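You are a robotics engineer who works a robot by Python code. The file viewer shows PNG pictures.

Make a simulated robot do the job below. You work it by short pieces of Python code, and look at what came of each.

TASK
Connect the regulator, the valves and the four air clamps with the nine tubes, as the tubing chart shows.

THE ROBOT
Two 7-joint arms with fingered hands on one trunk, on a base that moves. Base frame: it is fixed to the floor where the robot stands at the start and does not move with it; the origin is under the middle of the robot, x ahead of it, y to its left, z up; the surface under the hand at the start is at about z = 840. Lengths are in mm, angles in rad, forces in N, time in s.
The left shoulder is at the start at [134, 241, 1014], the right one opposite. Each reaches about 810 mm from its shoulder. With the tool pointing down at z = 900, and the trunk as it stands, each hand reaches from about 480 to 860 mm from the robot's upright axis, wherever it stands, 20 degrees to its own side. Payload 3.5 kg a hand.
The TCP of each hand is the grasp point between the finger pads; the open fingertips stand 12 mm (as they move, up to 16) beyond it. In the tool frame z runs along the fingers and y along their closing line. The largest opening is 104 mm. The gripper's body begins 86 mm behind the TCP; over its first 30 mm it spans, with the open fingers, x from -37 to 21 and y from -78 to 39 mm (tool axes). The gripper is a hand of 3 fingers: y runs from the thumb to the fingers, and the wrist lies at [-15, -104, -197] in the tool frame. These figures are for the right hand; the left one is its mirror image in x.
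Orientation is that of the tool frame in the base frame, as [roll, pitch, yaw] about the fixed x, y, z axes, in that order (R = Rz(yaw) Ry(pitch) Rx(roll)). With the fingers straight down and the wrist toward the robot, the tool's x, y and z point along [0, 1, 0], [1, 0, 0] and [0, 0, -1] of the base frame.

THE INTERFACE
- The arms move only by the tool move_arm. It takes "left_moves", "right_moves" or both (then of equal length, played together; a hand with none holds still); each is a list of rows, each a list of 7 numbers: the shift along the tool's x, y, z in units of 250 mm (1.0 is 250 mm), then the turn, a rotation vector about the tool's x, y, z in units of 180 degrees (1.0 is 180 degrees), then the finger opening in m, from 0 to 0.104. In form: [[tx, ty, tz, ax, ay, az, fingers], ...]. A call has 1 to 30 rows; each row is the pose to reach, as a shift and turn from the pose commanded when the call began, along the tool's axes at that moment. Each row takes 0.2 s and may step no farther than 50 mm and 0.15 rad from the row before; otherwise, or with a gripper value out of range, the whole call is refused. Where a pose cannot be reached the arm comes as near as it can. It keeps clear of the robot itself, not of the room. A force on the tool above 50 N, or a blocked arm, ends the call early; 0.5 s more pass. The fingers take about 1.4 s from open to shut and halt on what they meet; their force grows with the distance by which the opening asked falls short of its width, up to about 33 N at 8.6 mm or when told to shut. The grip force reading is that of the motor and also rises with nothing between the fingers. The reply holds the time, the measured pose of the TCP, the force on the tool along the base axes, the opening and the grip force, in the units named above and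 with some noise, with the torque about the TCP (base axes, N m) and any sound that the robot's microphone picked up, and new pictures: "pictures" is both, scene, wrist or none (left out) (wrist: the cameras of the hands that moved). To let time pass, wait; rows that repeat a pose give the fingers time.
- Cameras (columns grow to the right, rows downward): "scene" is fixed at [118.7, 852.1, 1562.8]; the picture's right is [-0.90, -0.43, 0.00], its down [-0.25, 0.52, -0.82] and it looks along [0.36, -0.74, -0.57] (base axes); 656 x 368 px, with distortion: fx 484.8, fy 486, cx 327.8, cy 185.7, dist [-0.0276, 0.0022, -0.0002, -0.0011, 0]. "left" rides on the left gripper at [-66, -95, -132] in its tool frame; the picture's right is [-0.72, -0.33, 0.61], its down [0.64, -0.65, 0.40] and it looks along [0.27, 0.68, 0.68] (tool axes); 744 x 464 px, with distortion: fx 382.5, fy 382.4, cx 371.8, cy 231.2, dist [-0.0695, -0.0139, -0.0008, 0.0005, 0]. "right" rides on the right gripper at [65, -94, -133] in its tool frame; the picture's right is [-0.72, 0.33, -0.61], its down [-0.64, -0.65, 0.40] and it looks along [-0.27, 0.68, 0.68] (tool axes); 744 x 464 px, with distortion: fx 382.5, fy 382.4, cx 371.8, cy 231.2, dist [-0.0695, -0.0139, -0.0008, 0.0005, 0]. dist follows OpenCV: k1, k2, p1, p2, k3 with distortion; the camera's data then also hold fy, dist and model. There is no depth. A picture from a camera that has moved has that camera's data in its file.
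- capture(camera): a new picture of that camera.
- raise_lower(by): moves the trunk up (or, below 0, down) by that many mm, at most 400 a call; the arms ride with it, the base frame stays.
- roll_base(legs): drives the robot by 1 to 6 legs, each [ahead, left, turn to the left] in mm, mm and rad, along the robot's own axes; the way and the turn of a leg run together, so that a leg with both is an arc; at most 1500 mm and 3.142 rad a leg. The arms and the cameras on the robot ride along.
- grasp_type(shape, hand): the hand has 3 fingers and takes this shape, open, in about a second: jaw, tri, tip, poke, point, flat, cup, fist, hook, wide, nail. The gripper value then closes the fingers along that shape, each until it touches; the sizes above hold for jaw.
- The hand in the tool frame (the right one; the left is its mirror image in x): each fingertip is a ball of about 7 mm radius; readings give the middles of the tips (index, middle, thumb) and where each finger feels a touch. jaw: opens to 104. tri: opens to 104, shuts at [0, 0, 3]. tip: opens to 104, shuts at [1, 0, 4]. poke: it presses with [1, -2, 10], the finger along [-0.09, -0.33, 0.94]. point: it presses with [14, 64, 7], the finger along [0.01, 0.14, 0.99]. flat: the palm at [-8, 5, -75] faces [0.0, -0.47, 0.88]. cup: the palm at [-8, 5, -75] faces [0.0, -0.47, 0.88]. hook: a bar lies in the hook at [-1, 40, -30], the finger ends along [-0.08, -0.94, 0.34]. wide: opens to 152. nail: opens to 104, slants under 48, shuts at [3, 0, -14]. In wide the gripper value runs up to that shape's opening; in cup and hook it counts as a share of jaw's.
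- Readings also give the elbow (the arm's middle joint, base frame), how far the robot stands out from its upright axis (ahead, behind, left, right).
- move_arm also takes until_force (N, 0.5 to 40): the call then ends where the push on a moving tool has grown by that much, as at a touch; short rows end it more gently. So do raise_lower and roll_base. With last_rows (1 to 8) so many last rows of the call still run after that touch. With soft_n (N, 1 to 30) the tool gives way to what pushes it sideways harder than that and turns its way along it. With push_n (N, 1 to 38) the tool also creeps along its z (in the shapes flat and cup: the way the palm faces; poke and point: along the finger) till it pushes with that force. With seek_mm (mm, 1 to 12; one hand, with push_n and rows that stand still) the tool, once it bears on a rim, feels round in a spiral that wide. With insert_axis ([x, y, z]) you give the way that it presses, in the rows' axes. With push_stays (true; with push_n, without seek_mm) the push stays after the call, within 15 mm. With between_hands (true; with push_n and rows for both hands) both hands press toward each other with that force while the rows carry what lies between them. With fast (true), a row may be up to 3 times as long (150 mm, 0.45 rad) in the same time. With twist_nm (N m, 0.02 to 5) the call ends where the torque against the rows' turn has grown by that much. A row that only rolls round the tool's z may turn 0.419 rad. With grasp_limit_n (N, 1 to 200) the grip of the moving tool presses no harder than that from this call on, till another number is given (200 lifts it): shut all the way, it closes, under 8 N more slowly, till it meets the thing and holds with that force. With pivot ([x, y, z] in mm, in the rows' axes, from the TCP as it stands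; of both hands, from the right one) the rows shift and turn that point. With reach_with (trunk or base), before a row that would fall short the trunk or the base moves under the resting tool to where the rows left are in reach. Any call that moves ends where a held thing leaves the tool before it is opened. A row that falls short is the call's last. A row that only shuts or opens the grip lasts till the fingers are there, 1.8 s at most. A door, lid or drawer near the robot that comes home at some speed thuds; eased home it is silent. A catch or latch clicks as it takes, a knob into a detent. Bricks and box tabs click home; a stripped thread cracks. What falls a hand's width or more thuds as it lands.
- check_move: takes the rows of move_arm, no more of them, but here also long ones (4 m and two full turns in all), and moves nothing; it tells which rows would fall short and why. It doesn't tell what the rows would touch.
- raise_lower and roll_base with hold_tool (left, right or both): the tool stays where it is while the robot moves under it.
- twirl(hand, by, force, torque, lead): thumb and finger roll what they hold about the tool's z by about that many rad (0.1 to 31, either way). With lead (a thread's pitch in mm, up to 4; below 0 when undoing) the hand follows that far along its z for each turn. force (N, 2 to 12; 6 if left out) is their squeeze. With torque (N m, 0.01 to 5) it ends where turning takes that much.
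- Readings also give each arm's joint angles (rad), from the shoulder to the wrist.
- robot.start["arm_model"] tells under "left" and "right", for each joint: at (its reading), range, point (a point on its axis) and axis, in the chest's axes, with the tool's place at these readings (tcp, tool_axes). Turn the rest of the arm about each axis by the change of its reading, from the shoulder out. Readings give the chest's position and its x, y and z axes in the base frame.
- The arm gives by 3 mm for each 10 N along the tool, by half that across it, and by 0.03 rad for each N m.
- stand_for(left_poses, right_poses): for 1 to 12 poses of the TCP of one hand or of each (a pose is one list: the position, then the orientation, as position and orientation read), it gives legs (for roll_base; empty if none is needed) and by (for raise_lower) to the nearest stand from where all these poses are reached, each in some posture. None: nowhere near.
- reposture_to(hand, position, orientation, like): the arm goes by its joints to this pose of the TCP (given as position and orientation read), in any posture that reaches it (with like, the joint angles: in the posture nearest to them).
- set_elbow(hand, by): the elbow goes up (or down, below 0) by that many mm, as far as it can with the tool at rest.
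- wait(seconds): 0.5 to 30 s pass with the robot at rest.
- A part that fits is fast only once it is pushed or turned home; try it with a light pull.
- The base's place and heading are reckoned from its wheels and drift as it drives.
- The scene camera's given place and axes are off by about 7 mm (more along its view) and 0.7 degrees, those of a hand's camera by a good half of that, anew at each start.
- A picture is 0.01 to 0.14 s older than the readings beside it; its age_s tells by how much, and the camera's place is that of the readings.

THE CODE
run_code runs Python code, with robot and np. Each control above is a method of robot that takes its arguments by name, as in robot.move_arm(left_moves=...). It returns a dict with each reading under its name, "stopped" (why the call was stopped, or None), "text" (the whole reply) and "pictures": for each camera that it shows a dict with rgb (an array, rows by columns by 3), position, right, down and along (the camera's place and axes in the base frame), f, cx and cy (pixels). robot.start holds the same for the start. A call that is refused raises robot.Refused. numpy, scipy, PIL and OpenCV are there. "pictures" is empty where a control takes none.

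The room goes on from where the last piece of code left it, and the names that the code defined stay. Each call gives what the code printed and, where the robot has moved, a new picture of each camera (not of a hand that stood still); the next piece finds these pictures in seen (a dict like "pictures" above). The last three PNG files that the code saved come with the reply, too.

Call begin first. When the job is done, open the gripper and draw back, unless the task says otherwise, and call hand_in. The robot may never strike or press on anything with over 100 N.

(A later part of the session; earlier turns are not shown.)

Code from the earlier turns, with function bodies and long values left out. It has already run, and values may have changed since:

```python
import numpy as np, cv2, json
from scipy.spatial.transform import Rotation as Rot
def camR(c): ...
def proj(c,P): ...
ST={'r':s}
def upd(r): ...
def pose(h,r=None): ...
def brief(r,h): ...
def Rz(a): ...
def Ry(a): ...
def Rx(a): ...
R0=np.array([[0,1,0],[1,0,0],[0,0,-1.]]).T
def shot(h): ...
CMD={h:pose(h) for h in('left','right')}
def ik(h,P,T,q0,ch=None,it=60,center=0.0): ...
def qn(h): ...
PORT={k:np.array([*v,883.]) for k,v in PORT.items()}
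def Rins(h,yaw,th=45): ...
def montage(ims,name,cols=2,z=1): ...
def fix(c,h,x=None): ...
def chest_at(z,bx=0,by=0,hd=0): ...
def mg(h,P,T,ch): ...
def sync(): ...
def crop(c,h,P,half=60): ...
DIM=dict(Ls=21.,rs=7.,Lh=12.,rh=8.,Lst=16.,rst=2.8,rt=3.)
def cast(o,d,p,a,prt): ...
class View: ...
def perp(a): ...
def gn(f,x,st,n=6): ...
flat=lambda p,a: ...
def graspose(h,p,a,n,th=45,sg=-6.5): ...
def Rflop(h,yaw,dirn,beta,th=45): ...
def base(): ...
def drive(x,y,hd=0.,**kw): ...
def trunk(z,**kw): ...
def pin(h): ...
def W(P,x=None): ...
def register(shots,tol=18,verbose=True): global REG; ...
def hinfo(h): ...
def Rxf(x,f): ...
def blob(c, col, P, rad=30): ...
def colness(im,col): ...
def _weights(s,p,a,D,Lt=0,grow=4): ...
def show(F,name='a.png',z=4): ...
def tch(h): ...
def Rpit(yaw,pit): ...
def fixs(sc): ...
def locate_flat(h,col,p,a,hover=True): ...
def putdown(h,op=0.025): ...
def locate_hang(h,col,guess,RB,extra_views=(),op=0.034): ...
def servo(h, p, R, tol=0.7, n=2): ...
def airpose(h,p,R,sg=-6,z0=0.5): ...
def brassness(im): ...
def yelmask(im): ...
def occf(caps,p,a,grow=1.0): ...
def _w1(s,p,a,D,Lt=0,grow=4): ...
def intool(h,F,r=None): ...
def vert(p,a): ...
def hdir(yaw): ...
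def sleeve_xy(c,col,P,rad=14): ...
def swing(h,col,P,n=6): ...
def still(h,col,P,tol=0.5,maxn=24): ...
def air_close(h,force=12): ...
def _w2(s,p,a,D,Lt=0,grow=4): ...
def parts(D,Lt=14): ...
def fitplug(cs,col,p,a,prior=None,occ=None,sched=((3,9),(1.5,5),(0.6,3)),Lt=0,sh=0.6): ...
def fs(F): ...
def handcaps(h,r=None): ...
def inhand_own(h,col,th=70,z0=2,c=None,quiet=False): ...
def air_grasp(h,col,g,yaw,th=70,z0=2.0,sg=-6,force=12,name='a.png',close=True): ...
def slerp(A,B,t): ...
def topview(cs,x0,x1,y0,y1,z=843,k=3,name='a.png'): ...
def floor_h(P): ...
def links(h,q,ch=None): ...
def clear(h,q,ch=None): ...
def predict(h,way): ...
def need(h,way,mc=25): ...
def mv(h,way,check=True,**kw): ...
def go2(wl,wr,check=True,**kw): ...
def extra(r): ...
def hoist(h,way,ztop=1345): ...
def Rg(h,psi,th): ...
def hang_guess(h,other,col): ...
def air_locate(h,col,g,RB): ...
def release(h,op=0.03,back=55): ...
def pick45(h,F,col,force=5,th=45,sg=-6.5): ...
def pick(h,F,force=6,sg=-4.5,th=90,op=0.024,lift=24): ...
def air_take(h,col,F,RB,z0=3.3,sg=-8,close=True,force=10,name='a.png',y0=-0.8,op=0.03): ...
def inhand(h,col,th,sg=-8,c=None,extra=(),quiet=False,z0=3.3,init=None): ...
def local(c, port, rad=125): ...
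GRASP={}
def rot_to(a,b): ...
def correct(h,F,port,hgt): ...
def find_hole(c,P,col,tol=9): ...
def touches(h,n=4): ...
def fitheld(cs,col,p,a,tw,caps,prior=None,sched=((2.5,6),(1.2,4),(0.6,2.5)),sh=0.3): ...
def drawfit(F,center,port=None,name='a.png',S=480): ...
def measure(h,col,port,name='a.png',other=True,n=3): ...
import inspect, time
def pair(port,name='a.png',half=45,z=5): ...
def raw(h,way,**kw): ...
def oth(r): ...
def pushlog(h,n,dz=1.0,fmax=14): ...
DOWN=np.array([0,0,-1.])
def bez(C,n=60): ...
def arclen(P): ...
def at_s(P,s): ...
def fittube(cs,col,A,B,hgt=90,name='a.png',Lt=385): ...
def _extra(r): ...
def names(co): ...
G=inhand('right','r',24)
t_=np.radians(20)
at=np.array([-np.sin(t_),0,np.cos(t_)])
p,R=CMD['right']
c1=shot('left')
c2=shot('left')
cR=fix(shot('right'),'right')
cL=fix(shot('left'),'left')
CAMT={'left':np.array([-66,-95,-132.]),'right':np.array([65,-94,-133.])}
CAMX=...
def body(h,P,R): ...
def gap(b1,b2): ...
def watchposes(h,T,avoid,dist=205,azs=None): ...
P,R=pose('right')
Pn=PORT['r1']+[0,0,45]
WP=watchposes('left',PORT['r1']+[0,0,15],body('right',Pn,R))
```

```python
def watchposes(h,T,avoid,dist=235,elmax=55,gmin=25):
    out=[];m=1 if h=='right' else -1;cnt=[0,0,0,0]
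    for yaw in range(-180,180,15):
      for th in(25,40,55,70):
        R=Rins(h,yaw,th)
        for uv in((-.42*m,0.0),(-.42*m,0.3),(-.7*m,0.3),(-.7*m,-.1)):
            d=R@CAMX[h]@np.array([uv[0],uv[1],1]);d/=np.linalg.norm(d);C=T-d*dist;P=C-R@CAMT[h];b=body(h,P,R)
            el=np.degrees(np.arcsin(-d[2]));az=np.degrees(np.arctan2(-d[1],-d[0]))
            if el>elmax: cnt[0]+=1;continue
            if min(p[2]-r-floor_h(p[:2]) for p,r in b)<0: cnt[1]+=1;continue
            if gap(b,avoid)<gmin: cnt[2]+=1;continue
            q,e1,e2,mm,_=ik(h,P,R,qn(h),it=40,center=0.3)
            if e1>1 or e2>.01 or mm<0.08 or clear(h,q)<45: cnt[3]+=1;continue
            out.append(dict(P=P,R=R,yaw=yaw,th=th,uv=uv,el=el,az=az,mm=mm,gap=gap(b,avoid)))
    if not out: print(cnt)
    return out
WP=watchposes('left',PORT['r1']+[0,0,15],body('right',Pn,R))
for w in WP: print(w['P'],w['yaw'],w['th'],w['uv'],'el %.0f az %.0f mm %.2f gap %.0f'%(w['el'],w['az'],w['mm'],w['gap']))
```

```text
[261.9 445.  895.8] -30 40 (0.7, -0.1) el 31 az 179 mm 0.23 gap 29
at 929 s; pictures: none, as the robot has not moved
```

```python
def watchposes(h,T,avoid,own=None,N=2500,gmin=35,seed=0,top=6,maxrot=1.9):
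    rng=np.random.default_rng(seed);m=1 if h=='right' else -1;cand=[];Rn=CMD[h][1]
    for i in range(N):
        R=Rz(rng.uniform(-110,110))@Ry(rng.uniform(-45,20))@Rx(rng.uniform(-65,65))@R0
        rot=Rot.from_matrix(Rn.T@R).magnitude()
        if rot>maxrot: continue
        uv=(-rng.uniform(.22,.7)*m,rng.uniform(-.42,.42))
        d=R@CAMX[h]@np.array([uv[0],uv[1],1]);d/=np.linalg.norm(d);el=np.degrees(np.arcsin(-d[2]));az=np.degrees(np.arctan2(-d[1],-d[0]))
        if not 18<el<52: continue
        for dist in(170,200,230,260,300,340):
            P=T-d*dist-R@CAMT[h];b=body(h,P,R)
            if min(p[2]-r-floor_h(p[:2]) for p,r in b)>8 and gap(b,avoid)>gmin: break
        else: continue
        sc=dist/100+max(0,el-32)/20+rot*.3
        if own is not None: sc+=2.2*abs(np.cos(np.radians(az-own)))**2
        cand.append((sc,dict(P=P,R=R,uv=uv,el=el,az=az,dist=dist,gap=gap(b,avoid),sc=sc)))
    cand.sort(key=lambda x:x[0]);out=[]
    for sc,w in cand[:150]:
        q,e1,e2,mm,_=ik(h,w['P'],w['R'],qn(h),it=40,center=0.3)
        if e1>1 or e2>.01 or mm<0.12 or clear(h,q)<50: continue
        w['mm']=mm;out.append(w)
        if len(out)>=top: break
    return out
def ownaz(h,R): v=R@CAMT[h];return np.degrees(np.arctan2(v[1],v[0]))
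t0=time.time();WP=watchposes('left',PORT['r1']+[0,0,15],body('right',Pn,R),ownaz('right',R));print(time.time()-t0)
for w in WP: print(w['P'],w['R'][:,2],w['R'][:,1],np.round(w['uv'],2),'el %.0f az %.0f d %d mm %.2f gap %.0f sc %.1f'%(w['el'],w['az'],w['dist'],w['mm'],w['gap'],w['sc']))
```

```text
3.330399751663208
[481.2 451.4 994.1] [ 0.6 -0.3 -0.7] [-0.2 -0.9  0.3] [ 0.4 -0.4] el 28 az 96 d 230 mm 0.66 gap 57 sc 3.7
[278.5 418.5 890.7] [ 0.5 -0.2 -0.8] [0.7 0.7 0.2] [ 0.4 -0.2] el 23 az -169 d 230 mm 0.28 gap 51 sc 3.7
[455.3 453.1 986.8] [ 0.3 -0.6 -0.7] [ 0.1 -0.7  0.7] [ 0.6 -0. ] el 22 az 102 d 230 mm 0.58 gap 58 sc 3.8
[459.6 433.9 996.5] [ 0.5 -0.4 -0.7] [ 0.1 -0.8  0.5] [ 0.7 -0.1] el 30 az 113 d 200 mm 0.77 gap 40 sc 3.9
[265.9 435.7 955.2] [ 0.7  0.1 -0.7] [0.5 0.6 0.6] [0.6 0.1] el 23 az -165 d 260 mm 0.19 gap 46 sc 3.9
[449.9 471.1 985.9] [ 0.2 -0.6 -0.8] [ 0.1 -0.8  0.6] [0.5 0. ] el 25 az 98 d 260 mm 0.57 gap 69 sc 4.0
at 929 s; pictures: none, as the robot has not moved
```

```python
def over(h,port,hgt,R=None):
    R=CMD[h][1] if R is None else R;tipt=GRASP[h][0]+25*GRASP[h][1];return PORT[port]+[0,0,hgt]-R@tipt,R
Rr=Rg('right',-35,20)
mv('right',[over('right','r1',60,Rr),over('right','r1',18,Rr)],step=12);print(tch('right'))
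w=WP[5];mv('left',[(w['P']+[0,40,90],w['R']),(w['P']+[0,10,15],w['R'])],step=25)
upd(robot.wait(seconds=.6));M=measure('right','r','r1');montage([shot('left'),shot('right')],'b.png',2)
```

```text
t931 [[6.0, 5.2, 2.7], [-6.6, 7.1, 5.5], [-1.5, -4.9, 3.0]] g9.9 w2.7 T[-0.04, -0.01, -0.02]
tip-port [-1.   2.  19.5] tilt [-1.3  8.8] cost 10 off [0.4, 0.4] b [0.0, 0.59] [4, 5] tool [-2.7  1.3  9.6] [-13.3  -6.   55.4]
at 937 s; pictures: scene, right, left, a.png, b.png
```

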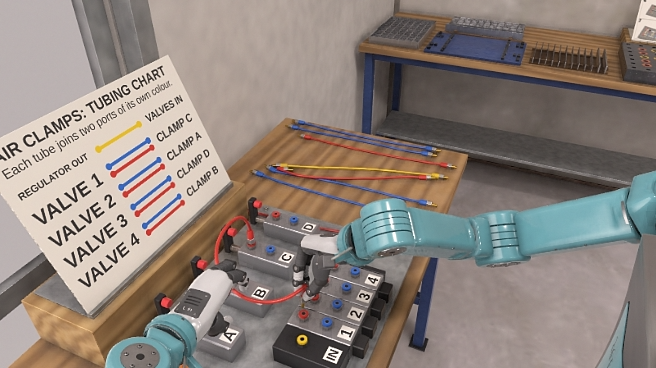

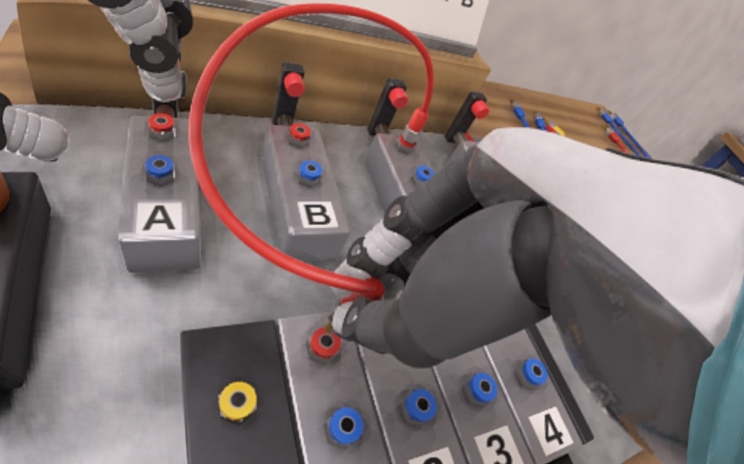

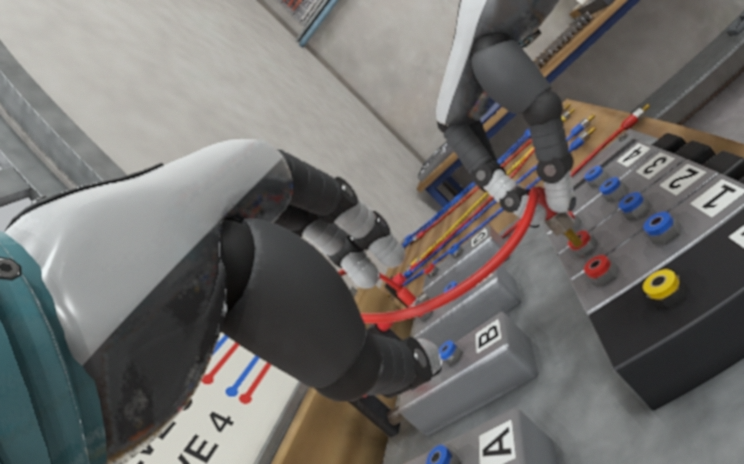

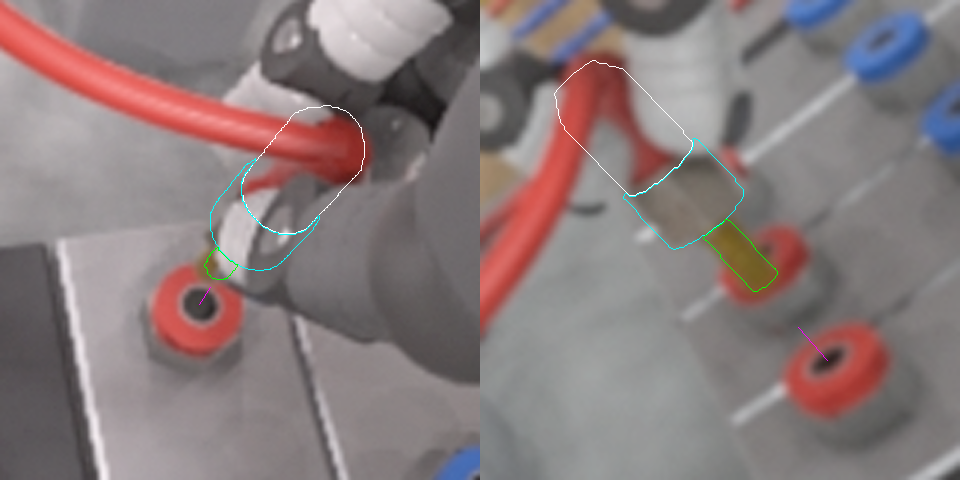

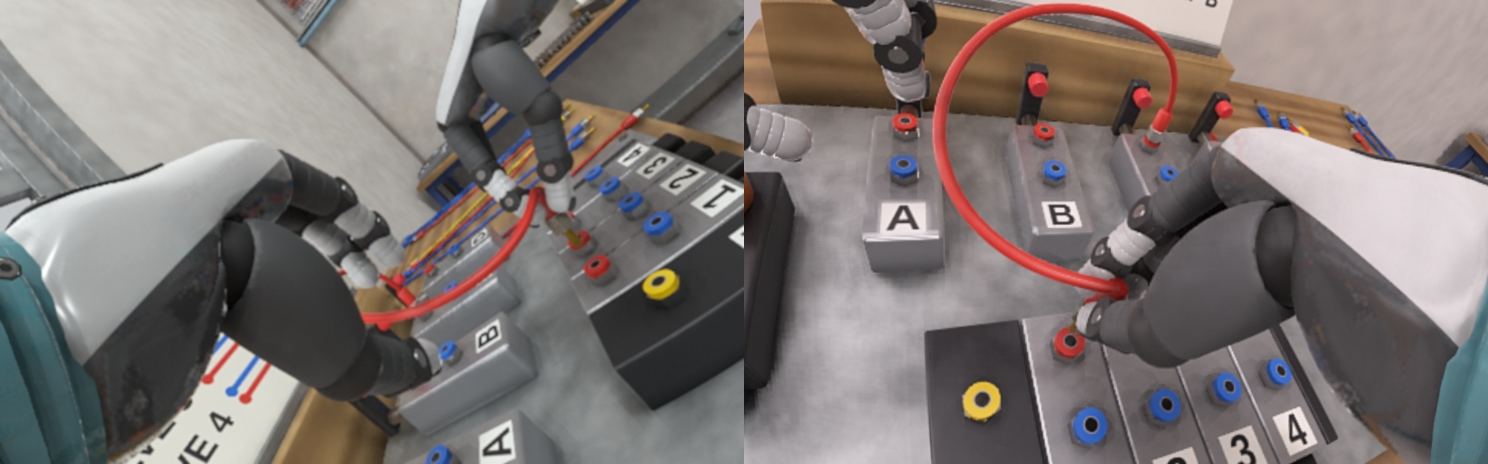

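```python
correct('right',M,'r1',6.0);upd(robot.wait(seconds=.5))
M=measure('right','r','r1');print(brief(ST['r'],'right'),tch('right'))
```

```text
tip-port [ 1.  -2.   7.2] tilt [-1.3 -0.8] cost 24 off [0.4, 0.4] b [0.0, 0.57] [5, 5] tool [-2.4  1.4  8.7] [-14.5  -6.9  55. ]
t940 right p[385.8 377.2 944.8] F[-0.3 -0.2 -0.1] w2.6 g9.6 stop:None t940 [[6.5, 4.2, 1.7], [-6.5, 6.8, 5.9], [-1.0, -4.9, 3.1]] g9.6 w2.6 T[0.03, -0.04, -0.02]
at 940 s; pictures: scene, right, a.png
```

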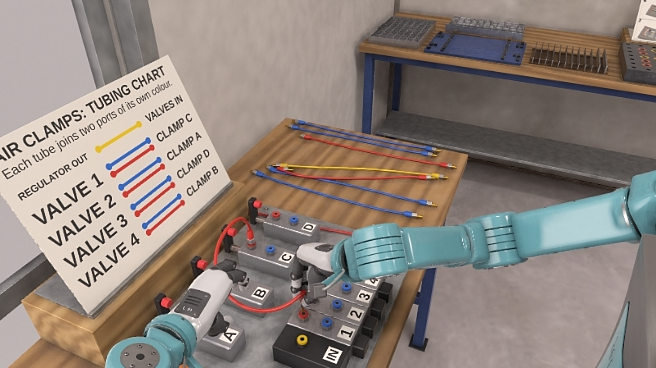

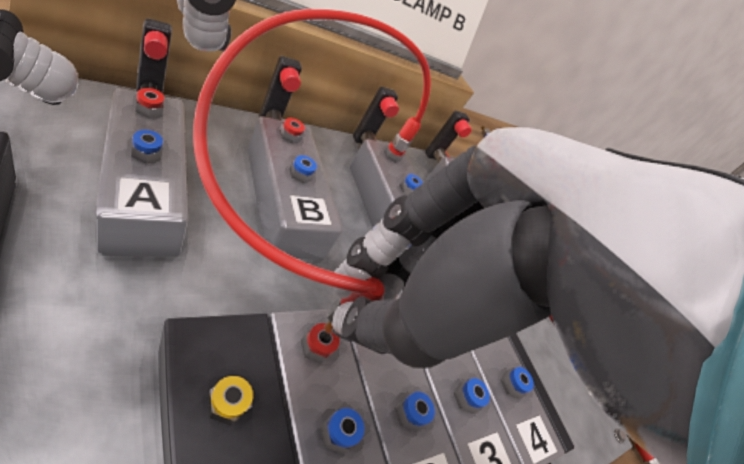

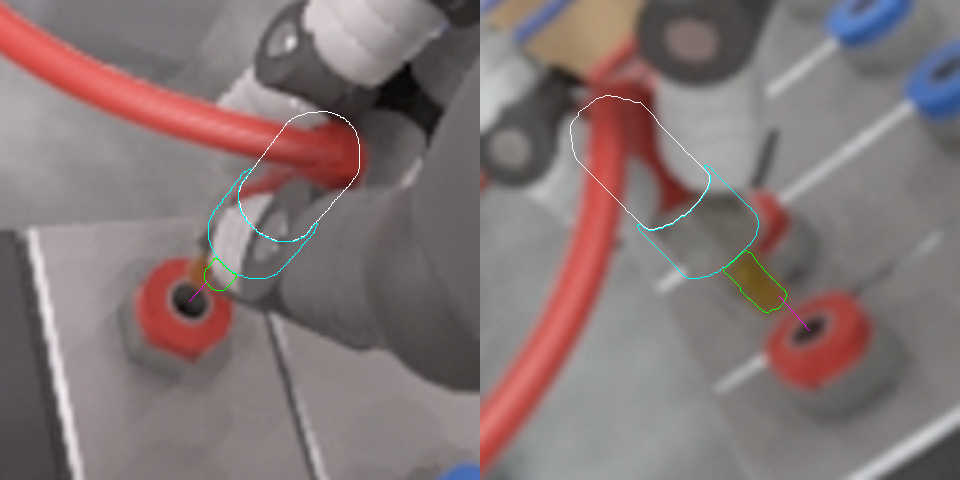

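```python
v=M['vs'][0];u=proj(v.c,M['tip'])[0];x0,y0=int(u[0])-12,int(u[1])-10
f=v.c['rgb'][y0:y0+16,x0:x0+16].astype(np.float32)
q=(f[...,1]-f[...,2])/(f[...,1]+12)*np.clip(((f[...,1]+1)/(f[...,0]+1)-0.45)/0.1,0,1)
print((q*100).astype(int))
```

```text
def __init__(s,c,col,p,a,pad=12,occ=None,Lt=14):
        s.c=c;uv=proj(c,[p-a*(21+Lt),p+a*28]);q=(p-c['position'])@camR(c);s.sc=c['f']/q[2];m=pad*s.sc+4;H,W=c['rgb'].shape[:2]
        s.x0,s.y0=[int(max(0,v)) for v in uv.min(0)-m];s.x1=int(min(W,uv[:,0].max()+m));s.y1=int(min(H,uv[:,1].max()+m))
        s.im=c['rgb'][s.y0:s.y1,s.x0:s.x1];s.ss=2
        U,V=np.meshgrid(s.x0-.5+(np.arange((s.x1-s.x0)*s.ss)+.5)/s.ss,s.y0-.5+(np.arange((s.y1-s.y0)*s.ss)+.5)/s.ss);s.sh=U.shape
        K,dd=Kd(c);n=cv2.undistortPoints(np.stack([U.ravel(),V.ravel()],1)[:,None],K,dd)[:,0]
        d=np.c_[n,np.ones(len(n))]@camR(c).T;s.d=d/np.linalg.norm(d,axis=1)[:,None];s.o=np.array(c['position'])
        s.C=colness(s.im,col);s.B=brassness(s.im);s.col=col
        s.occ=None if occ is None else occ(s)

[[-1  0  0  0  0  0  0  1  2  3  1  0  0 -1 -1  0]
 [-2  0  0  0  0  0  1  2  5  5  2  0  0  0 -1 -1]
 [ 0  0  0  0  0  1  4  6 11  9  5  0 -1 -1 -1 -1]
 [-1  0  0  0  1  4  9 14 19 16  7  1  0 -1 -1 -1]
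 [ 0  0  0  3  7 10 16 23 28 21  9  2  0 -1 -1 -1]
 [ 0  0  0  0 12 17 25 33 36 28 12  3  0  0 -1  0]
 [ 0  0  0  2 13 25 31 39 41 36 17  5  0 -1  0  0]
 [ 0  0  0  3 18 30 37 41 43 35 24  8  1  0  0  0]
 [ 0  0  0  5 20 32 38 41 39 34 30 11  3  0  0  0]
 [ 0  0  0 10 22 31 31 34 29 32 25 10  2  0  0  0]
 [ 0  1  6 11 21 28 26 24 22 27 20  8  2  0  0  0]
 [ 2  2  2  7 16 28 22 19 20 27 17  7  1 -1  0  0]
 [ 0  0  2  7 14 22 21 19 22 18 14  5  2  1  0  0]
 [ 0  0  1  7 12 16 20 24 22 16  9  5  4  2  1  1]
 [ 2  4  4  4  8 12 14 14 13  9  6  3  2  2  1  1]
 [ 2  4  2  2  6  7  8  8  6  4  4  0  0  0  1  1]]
at 940 s; pictures: none, as the robot has not moved
```

```python
def fitheld(cs,col,p,a,tw,caps,prior=None,sched=((2.5,6),(1.2,4),(0.6,2.5)),sh=0.3):
    n=len(cs);off=np.zeros((n,2));g=lambda x,k:cv2.GaussianBlur(x,(0,0),k)
    for sig,grow in sched:
        vs=[]
        for i,c in enumerate(cs):
            v=View(c,col,p,a,9+grow,occf(caps,p,a,0.3),3);oc=v.occ;v.occ=None;v.weights(p,a,DIM,0,grow)
            f=v.im.astype(np.float32);q=(f[...,1]-f[...,2])/(f[...,1]+12)*np.clip(((f[...,1]+1)/(f[...,0]+1)-0.45)/0.1,0,1)
            reg0=v.dn(cast(v.o,v.d,p,a,[(9,25+grow,2.5+grow,1)])[0]>0)*(1-yelmask(v.im))
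            if col=='y': reg0=reg0*(1-v.dn(cast(v.o,v.d,p,a,[(-20,4,8,1)])[0]>0))
            reg=reg0*(1-oc)
            ex=(v.rend(p,a,DIM)[2]*(1-oc)).sum()/v.sc**2;v.hi=0
            if ex>12 and (reg>.5).sum()>10:
                v.hi=hi=np.sort(q[reg>.5])[-max(3,int(0.2*ex*v.sc**2))];v.B=np.clip((q-0.42*hi)/(0.35*hi),0,1)
            v.wb=reg*(v.hi>0.36);v.bfrac=v.hi
            v.B1=np.clip((q-0.27)/0.08,0,1)*reg0*(v.hi<=0.36)*(col!='y')
            v.wc=v.wc*v.dn(cast(v.o,v.d,p,a,[(-24,6,7+grow,1)])[0]>0);vs.append(v)
        dv=lambda i,o:camR(cs[i])[:,:2]@o;u,w=perp(a)
        def un(x):
            aa=a+(x[3]*u+x[4]*w)/25;return p+x[:3],aa/np.linalg.norm(aa),off+x[5:].reshape(-1,2)
        def f(x):
            pp,aa,oo=un(x);r=[]
            for i,v in enumerate(vs):
                c_,h_,b_=v.rend(pp+dv(i,oo[i]),aa,dict(DIM,dr=0.2));k=sig*v.sc/1.5
                r+=[g(np.maximum(v.C-g(c_,.7),0)*v.wc,k).ravel()/v.sc,g((g(b_,.7)-v.B)*v.wb,k).ravel()/v.sc*1.5]
                if v.B1.sum()>3: r.append(np.maximum(g(v.B1,k)-g(b_,k),0).ravel()/v.sc*3)
            r.append(oo.ravel()/sh*0.5)
            r.append(np.array([(np.linalg.norm(np.cross(t-pp,aa))-(6.7 if (t-pp)@aa<1 else 7.3))/0.9 for t in tw]))
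            if prior: r.append(np.array(prior(pp,aa),float))
            return np.concatenate(r)
        x,cost,H=gn(f,np.zeros(5+2*n),np.full(5+2*n,0.3+0.2*sig),8);p,a,off=un(x)
    return dict(p=p,a=a,D=dict(DIM),cost=cost,vs=vs,off=[dv(i,off[i]) for i in range(n)],dr=np.zeros(n))
M=measure('right','r','r1')
```

```text
tip-port [ 1.8 -0.7  7.4] tilt [2.1 1.6] cost 18 off [0.0, 0.5] b [0.0, 0.56] [5, 5] tool [-2.6  0.8  8.4] [-10.7  -5.5  56. ]
at 942 s; pictures: scene, a.png
```

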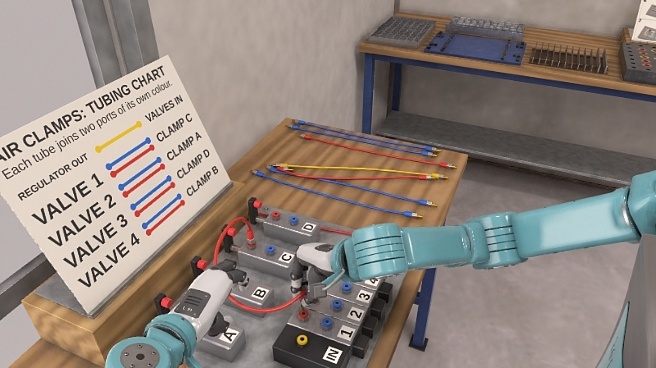

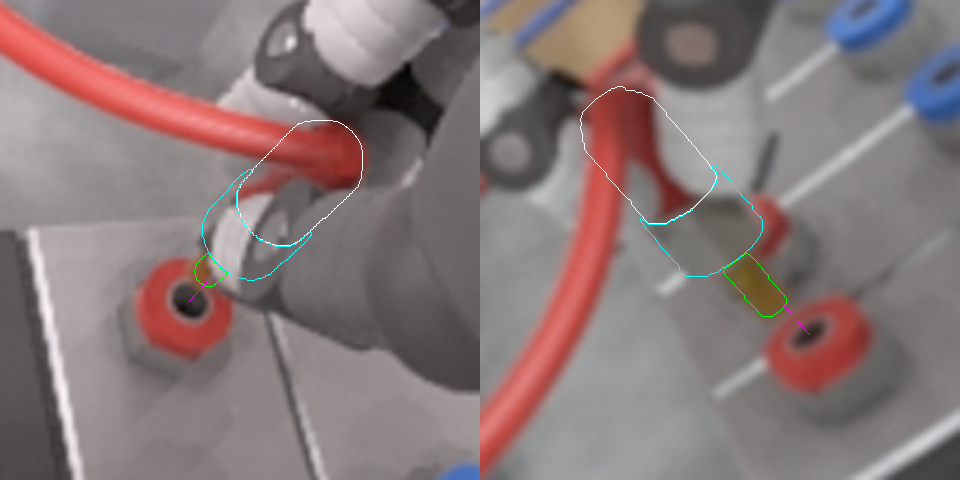

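```python
INS={}
def probe(h,err,f=2.5):
    p,R=CMD[h];upd(robot.wait(seconds=.5));P=pose(h)[0];INS['Z0']=P[2]-err[2]
    mv(h,(p-[err[0],err[1],err[2]-2.5],R),step=2);upd(robot.wait(seconds=.5));print('xy residual',(pose(h)[0]-(P-err))[:2])
    p,R=CMD[h];r=mv(h,(p+[0,0,-12.5],R),step=1.0,until_force=f);d=INS['Z0']-pose(h)[0][2];print('probe depth %.1f'%d,r[h+'_contact_force'],tch(h));return d
def push(h,fmax=18,dz=1.5,n=24,dmax=23,soft=True):
    snap=False
    for i in range(n):
        p,R=CMD[h];F=np.array(ST['r'].get(h+'_mean force',[0,0,0]));lat=np.clip(F[:2]*0.15,-.4,.4)*(soft and i>0)*(np.abs(F[:2])>1.2)
        r=raw(h,[(p+[lat[0],lat[1],-dz],R)]*3);F=np.array(r.get(h+'_mean force',r[h+'_contact_force']));d=INS['Z0']-pose(h)[0][2];o=oth(r)
        print(f"d{d:.1f} F{F} w{r[h+'_width']}",o or '',end=' | ')
        if any('snap' in x or 'click' in x for x in o): snap=True;break
        if F[2]>fmax or not r.get(h+'_touch') or r['stopped'] or d>dmax: break
    print(tch(h));return snap
def unload(h,target=0.5):
    for i in range(8):
        r=ST['r'];F=np.array(r.get(h+'_mean force',r[h+'_contact_force']))
        if abs(F[2]-target)<1.0: break
        p,R=CMD[h];raw(h,[(p+[0,0,np.clip((F[2]-target)*0.55,-2,5)],R)]*4)
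    return F
def pulltest(h,f=3.5):
    unload(h);z=pose(h)[0][2]
    for i in range(5):
        p,R=CMD[h];r=raw(h,[(p+[0,0,1.2],R)]*4);F=r[h+'_mean force']
        if F[2]<-f: break
    ok=F[2]<-f;print('pull',F,'rise %.1f'%(pose(h)[0][2]-z),ok);unload(h,0);return ok
d=probe('right',np.array([1.7,-0.4,7.4]))
if d>4:
    if push('right'): pulltest('right')
pair('r1',half=30)
```

```text
xy residual [-1.1  2.3]
probe depth 1.0 [-0.1, -0.7, -0.1] t946 [[6.4, 3.5, 2.4], [-5.3, 7.7, 7.5], [-0.5, -5.2, 3.3]] g10.0 w2.6 T[-0.01, -0.01, -0.01]
at 945 s; pictures: scene, right, a.png
```

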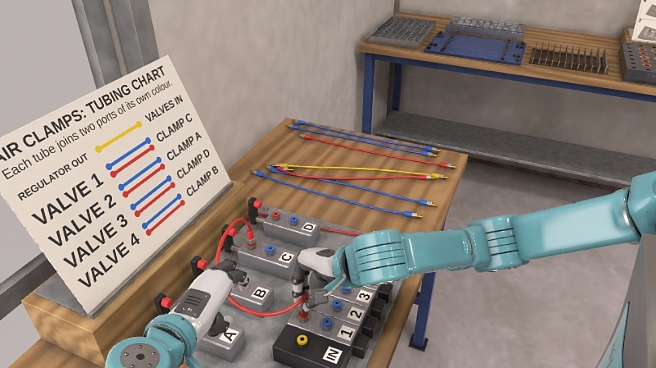

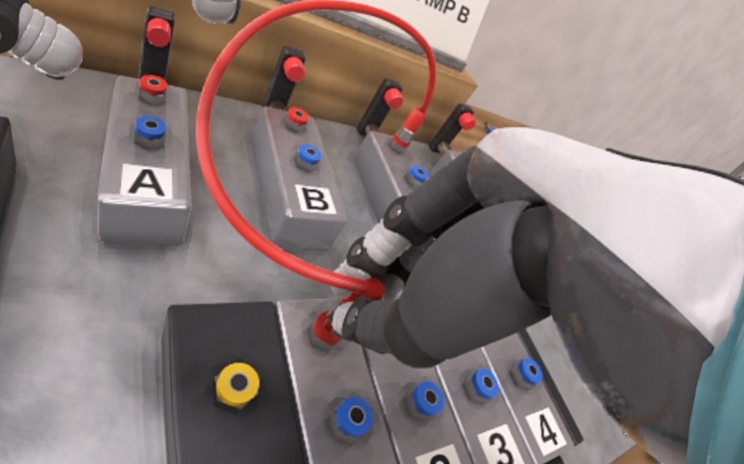

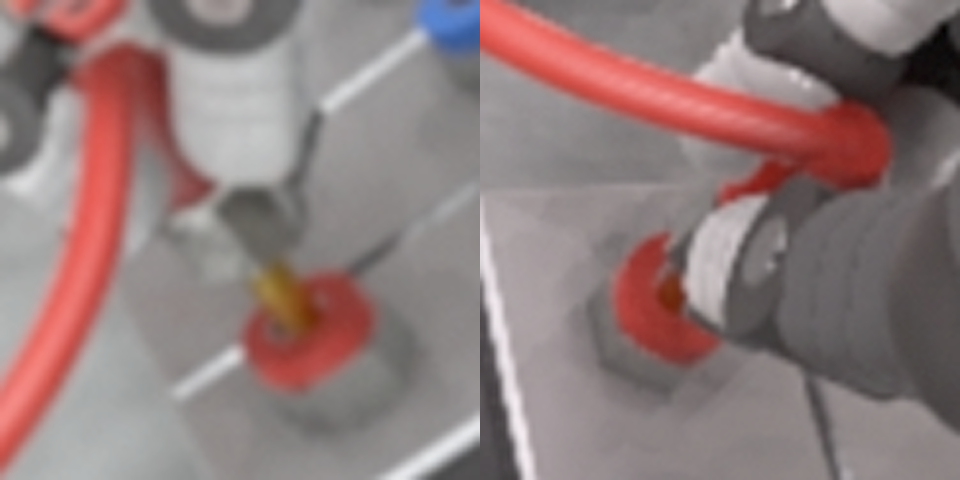

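```python
def hold_xy(h,T,tol=0.6,n=4,z=True):
    # servo the measured TCP to T
    for i in range(n):
        r=upd(robot.wait(seconds=.5));e=T-pose(h)[0]
        if not z: e[2]=0
        if np.linalg.norm(e[:2])<tol and abs(e[2])<1.2: break
        p,R=CMD[h];raw(h,[(p+e*0.8,R)]*2)
    return e
def probe(h,err,f=2.5):
    P=np.mean([pose(h,upd(robot.wait(seconds=.5)))[0] for i in range(2)],0);T=P-err;INS['Z0']=T[2];INS['T']=T
    p,R=CMD[h];mv(h,(p-[err[0],err[1],err[2]-2.2],R),step=2);e=hold_xy(h,T+[0,0,2.0]);print('xy residual',-e)
    p,R=CMD[h];r=mv(h,(p+[0,0,-12.5],R),step=1.0,until_force=f);d=INS['Z0']-pose(h)[0][2];print('probe depth %.1f'%d,(pose(h)[0]-T)[:2],r[h+'_contact_force'],tch(h));return d
p,R=CMD['right'];mv('right',[(p+[0,0,7],R),(p+[0,0,5],R)],step=2);upd(robot.wait(seconds=.5))
M=measure('right','r','r1');print(brief(ST['r'],'right'))
```

```text
tip-port [1.3 0.6 3.1] tilt [4.5 3. ] cost 24 off [0.2, 0.3] b [0.16, 0.56] [4, 5] tool [-1.6  1.2  9.3] [-8.3 -4.3 56.5]
t949 right p[384.2 378.  941. ] F[ 0.4 -0.7 -1.2] w2.6 g9.9 stop:None
at 949 s; pictures: scene, right, a.png
```

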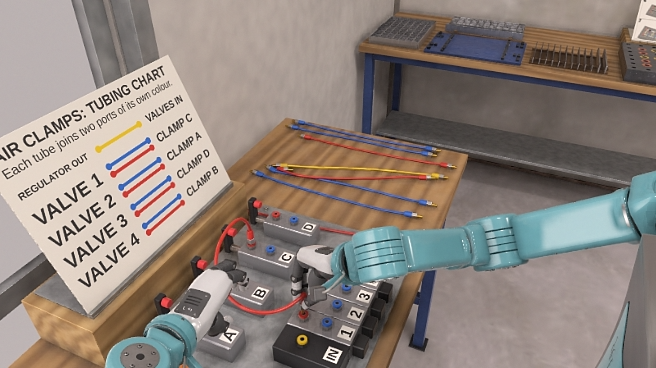

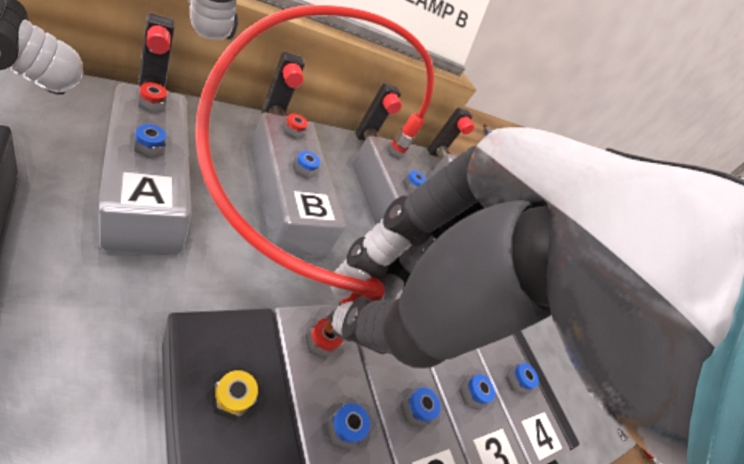

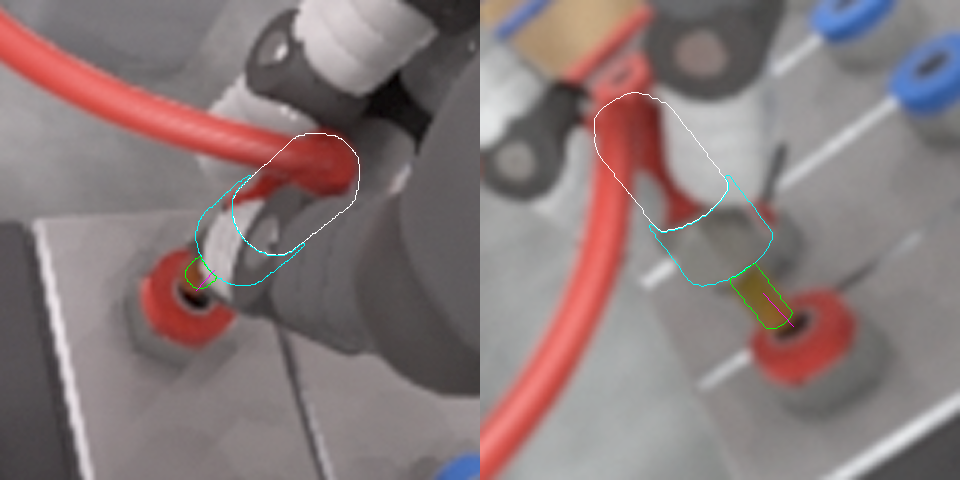

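```python
def straighten(h,M,port,hgt=4,gain=0.8):
    a=DOWN+(M['a']-DOWN)*gain;correct(h,dict(M,a=a/np.linalg.norm(a)),port,hgt);upd(robot.wait(seconds=.5))
straighten('right',M,'r1',4.5);M=measure('right','r','r1','b.png')
d=probe('right',M['err'])
if d>4:
    if push('right'): pulltest('right')
pair('r1',half=30)
```

```text
tip-port [-1.7 -1.   4.4] tilt [-4.4 -2. ] cost 28 off [0.3, 0.5] b [0.27, 0.57] [4, 5] tool [-2.9  1.  10.6] [-13.7  -6.9  55.2]
xy residual [-0.3  0.2  0.1]
probe depth 2.1 [ 0.6 -0.6] [0.3, -0.7, 0.6] t957 [[5.5, 4.1, 1.8], [-6.4, 7.2, 7.4], [-0.9, -4.7, 2.6]] g10.5 w2.6 T[0.0, -0.05, -0.03]
at 957 s; pictures: scene, right, b.png, a.png
```

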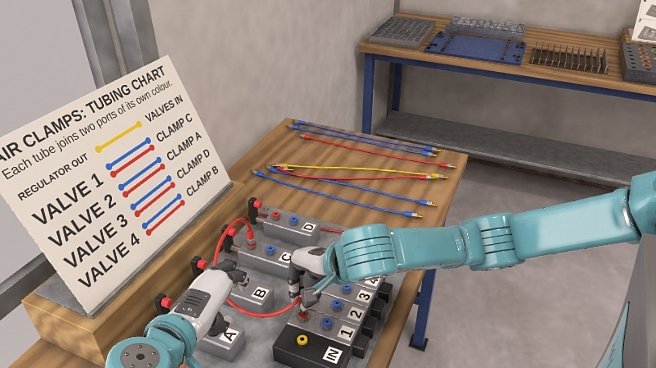

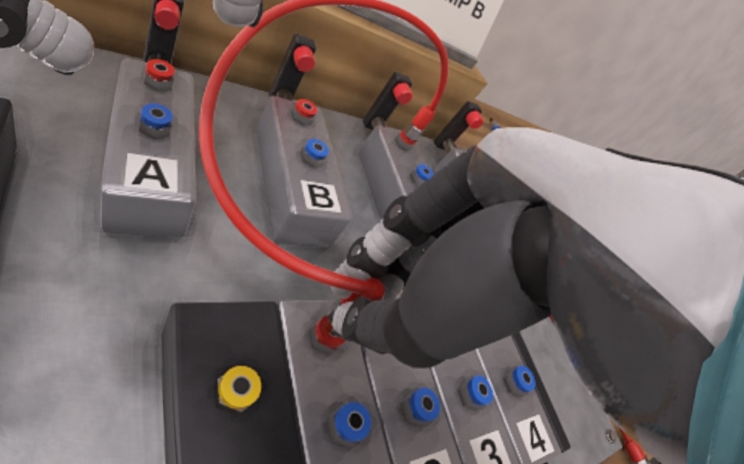

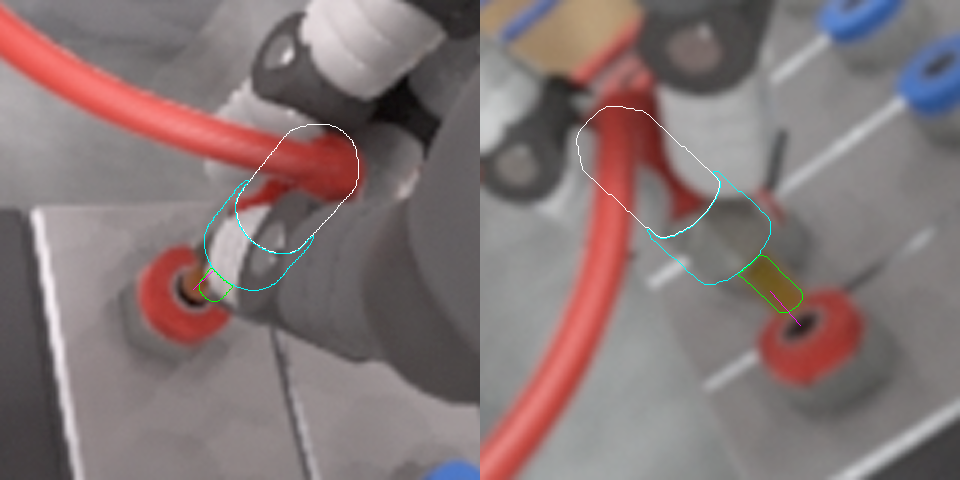

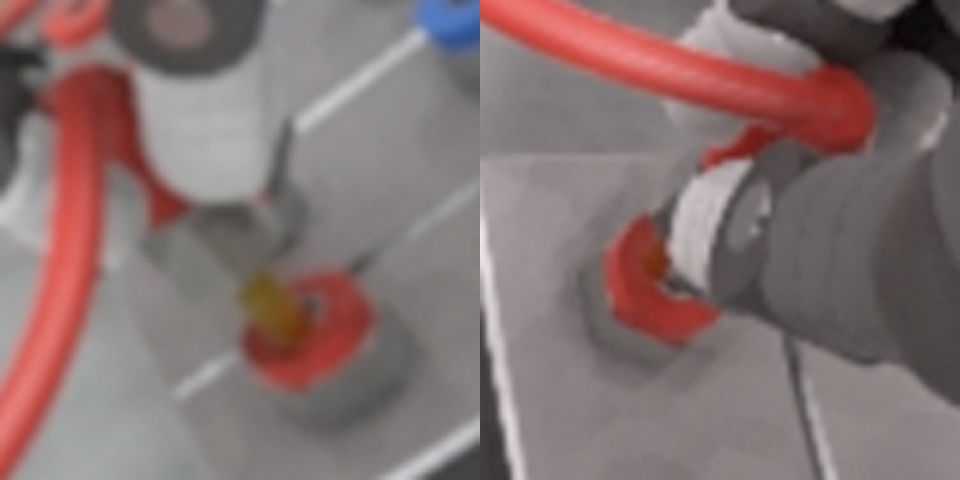

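```python
src=inspect.getsource(fitheld).replace("v.B1=np.clip((q-0.27)/0.08,0,1)*reg0*(v.hi<=0.36)*(col!='y')",
 "h1=np.sort((q*reg0).ravel())[-6];v.B1=np.clip((q-0.6*h1)/(0.25*h1+1e-6),0,1)*reg0*(v.hi<=0.36)*(col!='y')*(h1>0.2);v.bfrac=max(v.hi,h1)")
open('fh.py','w').write(src);exec(compile(src,'fh.py','exec'))
def tipt(h): return GRASP[h][0]+25*GRASP[h][1]
def calib(h,col,port,n=3,name='a.png'):
    G=[]
    for i in range(n):
        F=measure(h,col,port,name if i==n-1 else None,n=2);G.append(np.r_[tipt(h),GRASP[h][1]])
    g=np.median(G,0);a=g[3:]/np.linalg.norm(g[3:]);GRASP[h]=(g[:3]-25*a,a);print('frozen tip',g[:3],'axis',a*57.3,'spread',np.ptp(G,axis=0)*[1,1,1,57,57,57])
    return F
def frozen(h,port,n=2):
    E=[]
    for i in range(n):
        upd(robot.wait(seconds=.5));c0=fix(shot(h),h);c,ns=local(c0,port);P,R=pose(h);P=P+c['position']-c0['position'];E.append(P+R@tipt(h)-PORT[port])
    e=np.mean(E,0);a=R@GRASP[h][1];print('frozen err',e,'tilt',a[:2]*57.3,ns);return dict(err=e,tip=e+PORT[port],a=a,c=c)
p,R=CMD['right'];mv('right',[(p+[0,0,12],R),(p+[14,20,18],R)],step=5);upd(robot.wait(seconds=.5))
calib('right','r','r1')
```

```text
tip-port [15.  20.  17.1] tilt [-0.1 -0.7] cost 12 off [0.1, 0.1] b [0.41, 0.59] [5, 6] tool [-1.7  1.3  9.3] [-10.3  -4.1  56.2]
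tip-port [15.  19.9 17.1] tilt [ 0.2 -0.5] cost 12 off [0.2, 0.1] b [0.41, 0.6] [5, 6] tool [-2.   1.4  9.3] [-10.   -4.   56.3]
tip-port [15.2 19.7 16.8] tilt [ 0.2 -0.9] cost 12 off [0.1, 0.2] b [0.41, 0.59] [5, 6] tool [-1.9  1.6  9.5] [-10.3  -3.7  56.3]
frozen tip [-6.3 -0.3 33.8] axis [-10.3  -4.   56.2] spread [0.3 0.5 0.3 0.3 0.5 0.1]
at 962 s; pictures: scene, right, a.png
```

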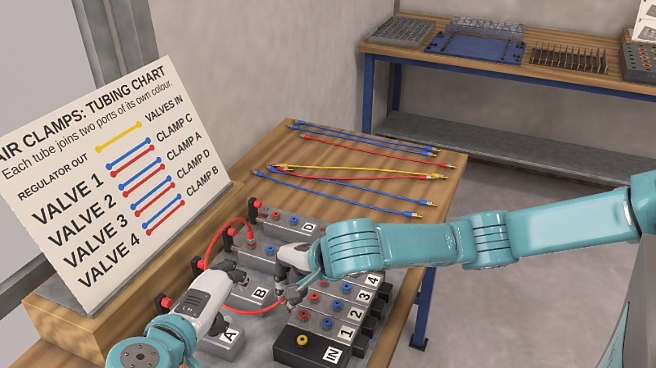

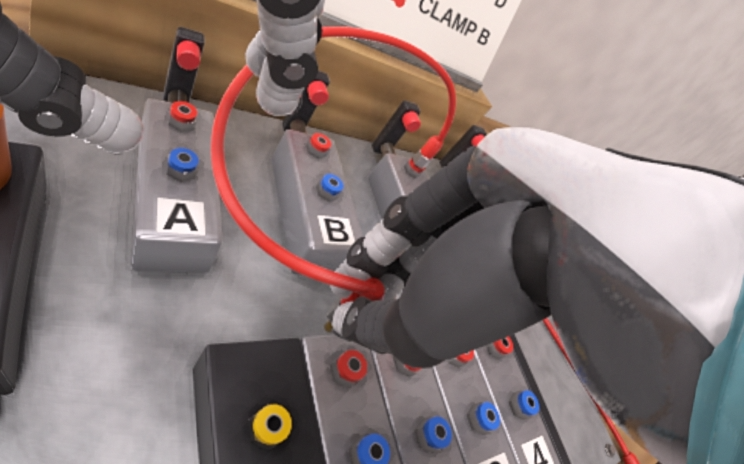

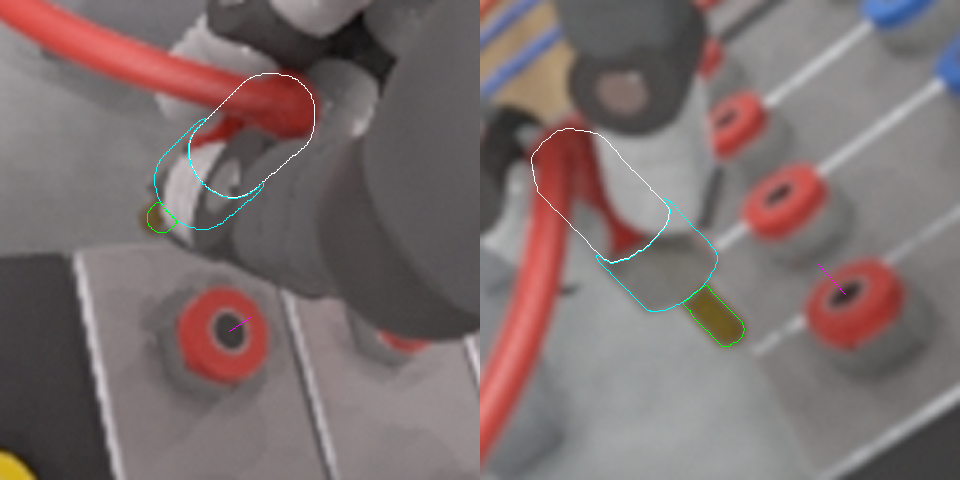

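```python
src=src.replace("occf(caps,p,a,0.3)","occf(caps,p,a,-0.9)").replace("if ex>12 and","if ex>4 and").replace("(v.hi>0.36)","(v.hi>0.3)").replace("(v.hi<=0.36)","(ex<14)").replace("ravel()/v.sc*3)","ravel()/v.sc*5)")
open('fh2.py','w').write(src);exec(compile(src,'fh2.py','exec'))
calib('right','r','r1',name='b.png')
M=frozen('right','r1');straighten('right',M,'r1',5);M=frozen('right','r1')
d=probe('right',M['err'])
if d>4:
    if push('right'): pulltest('right')
pair('r1',half=30)
```

```text
tip-port [15.4 20.3 17.1] tilt [ 0.9 -0.1] cost 21 off [0.3, 0.4] b [0.42, 0.6] [5, 6] tool [-1.8  1.3  9.3] [-9.2 -3.6 56.4]
tip-port [15.3 20.2 16.9] tilt [ 0.6 -0.2] cost 20 off [0.3, 0.3] b [0.41, 0.59] [5, 6] tool [-1.8  1.4  9.4] [-9.5 -3.8 56.4]
tip-port [15.3 19.9 16.8] tilt [ 0.9 -0.3] cost 21 off [0.4, 0.2] b [0.41, 0.59] [5, 6] tool [-2.1  1.5  9.6] [-9.4 -3.5 56.4]
frozen tip [-5.9 -0.2 34. ] axis [-9.4 -3.6 56.4] spread [0.4 0.2 0.2 0.2 0.2 0. ]
frozen err [15.3 20.2 16.9] tilt [ 0.8 -0.2] ['IN', 'r1', 'b1', 'b2', 'b3']
frozen err [1.3 0.3 6.4] tilt [ 0.3 -0.4] ['IN', 'b1', 'b2', 'b3']
xy residual [-0.7  1.1  2.1]
probe depth 3.7 [-0.7 -1.7] [-0.5, -1.2, -0.2] t978 [[4.8, 5.1, 2.6], [-6.1, 6.4, 7.6], [-0.9, -5.2, 3.2]] g10.2 w2.6 T[-0.01, 0.01, 0.01]
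at 978 s; pictures: scene, right, b.png, a.png
```

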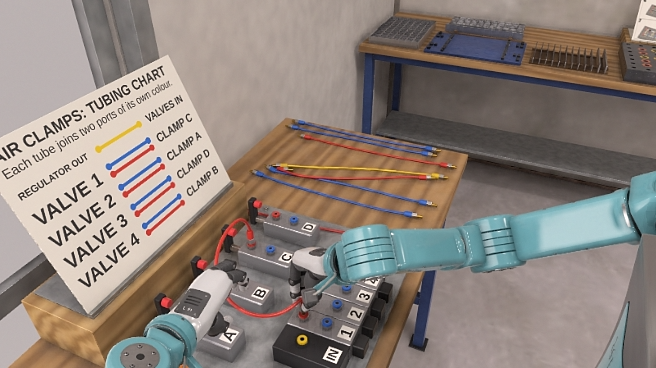

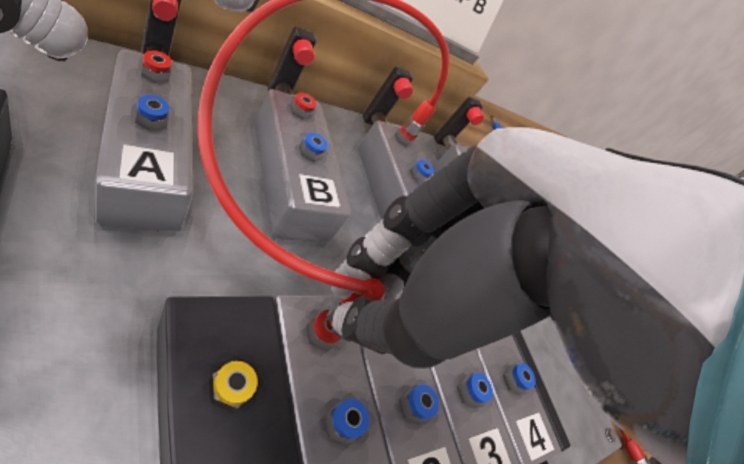

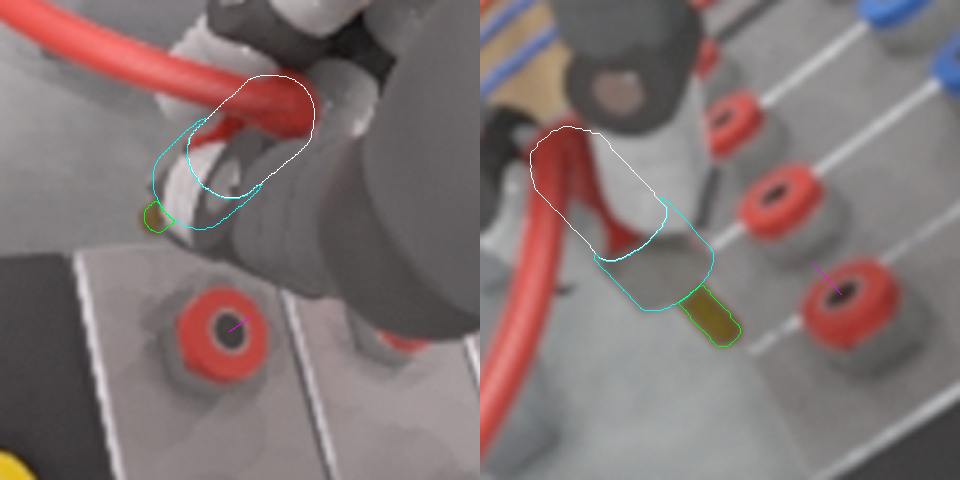

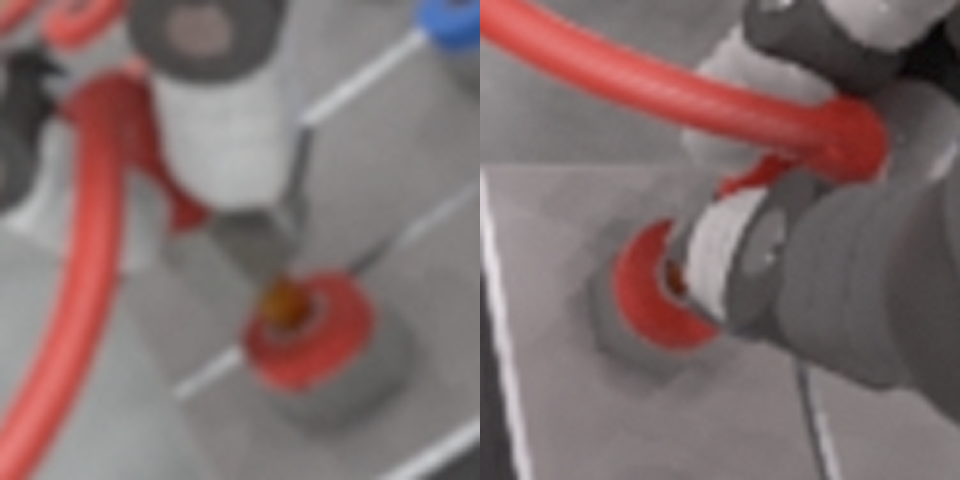

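```python
if push('right'): pulltest('right')
pair('r1',half=30)
```

```text
d3.8 F[ 0.6 -1.   1.9] w2.6  | d3.7 F[ 0.4 -0.7  3.3] w2.6  | d6.7 F[ 0.5 -1.4  3. ] w2.6  | d8.3 F[ 0.2 -0.8  3.2] w2.6  | d8.5 F[ 0.5 -0.6  4.4] w2.6  | d9.3 F[-0.6 -0.9  6.5] w2.7  | d9.6 F[-0.5 -1.   7.2] w2.7  | d9.6 F[-0.5 -2.2  9.8] w3.0  | d9.9 F[ 0.7 -1.5  9.9] w3.0  | d11.6 F[ 0.8 -2.  12. ] w3.0  | d14.0 F[ 0.7 -0.7  9.4] w3.0 ['heard: snap'] | t986 [[5.1, 3.5, 2.7], [-6.0, 6.5, 9.2], [-1.6, -5.0, 2.3]] g10.1 w3.0 T[-0.05, -0.04, -0.01]
pull [-0.17, 0.67, -5.5] rise 1.8 True
at 990 s; pictures: scene, right, a.png
```

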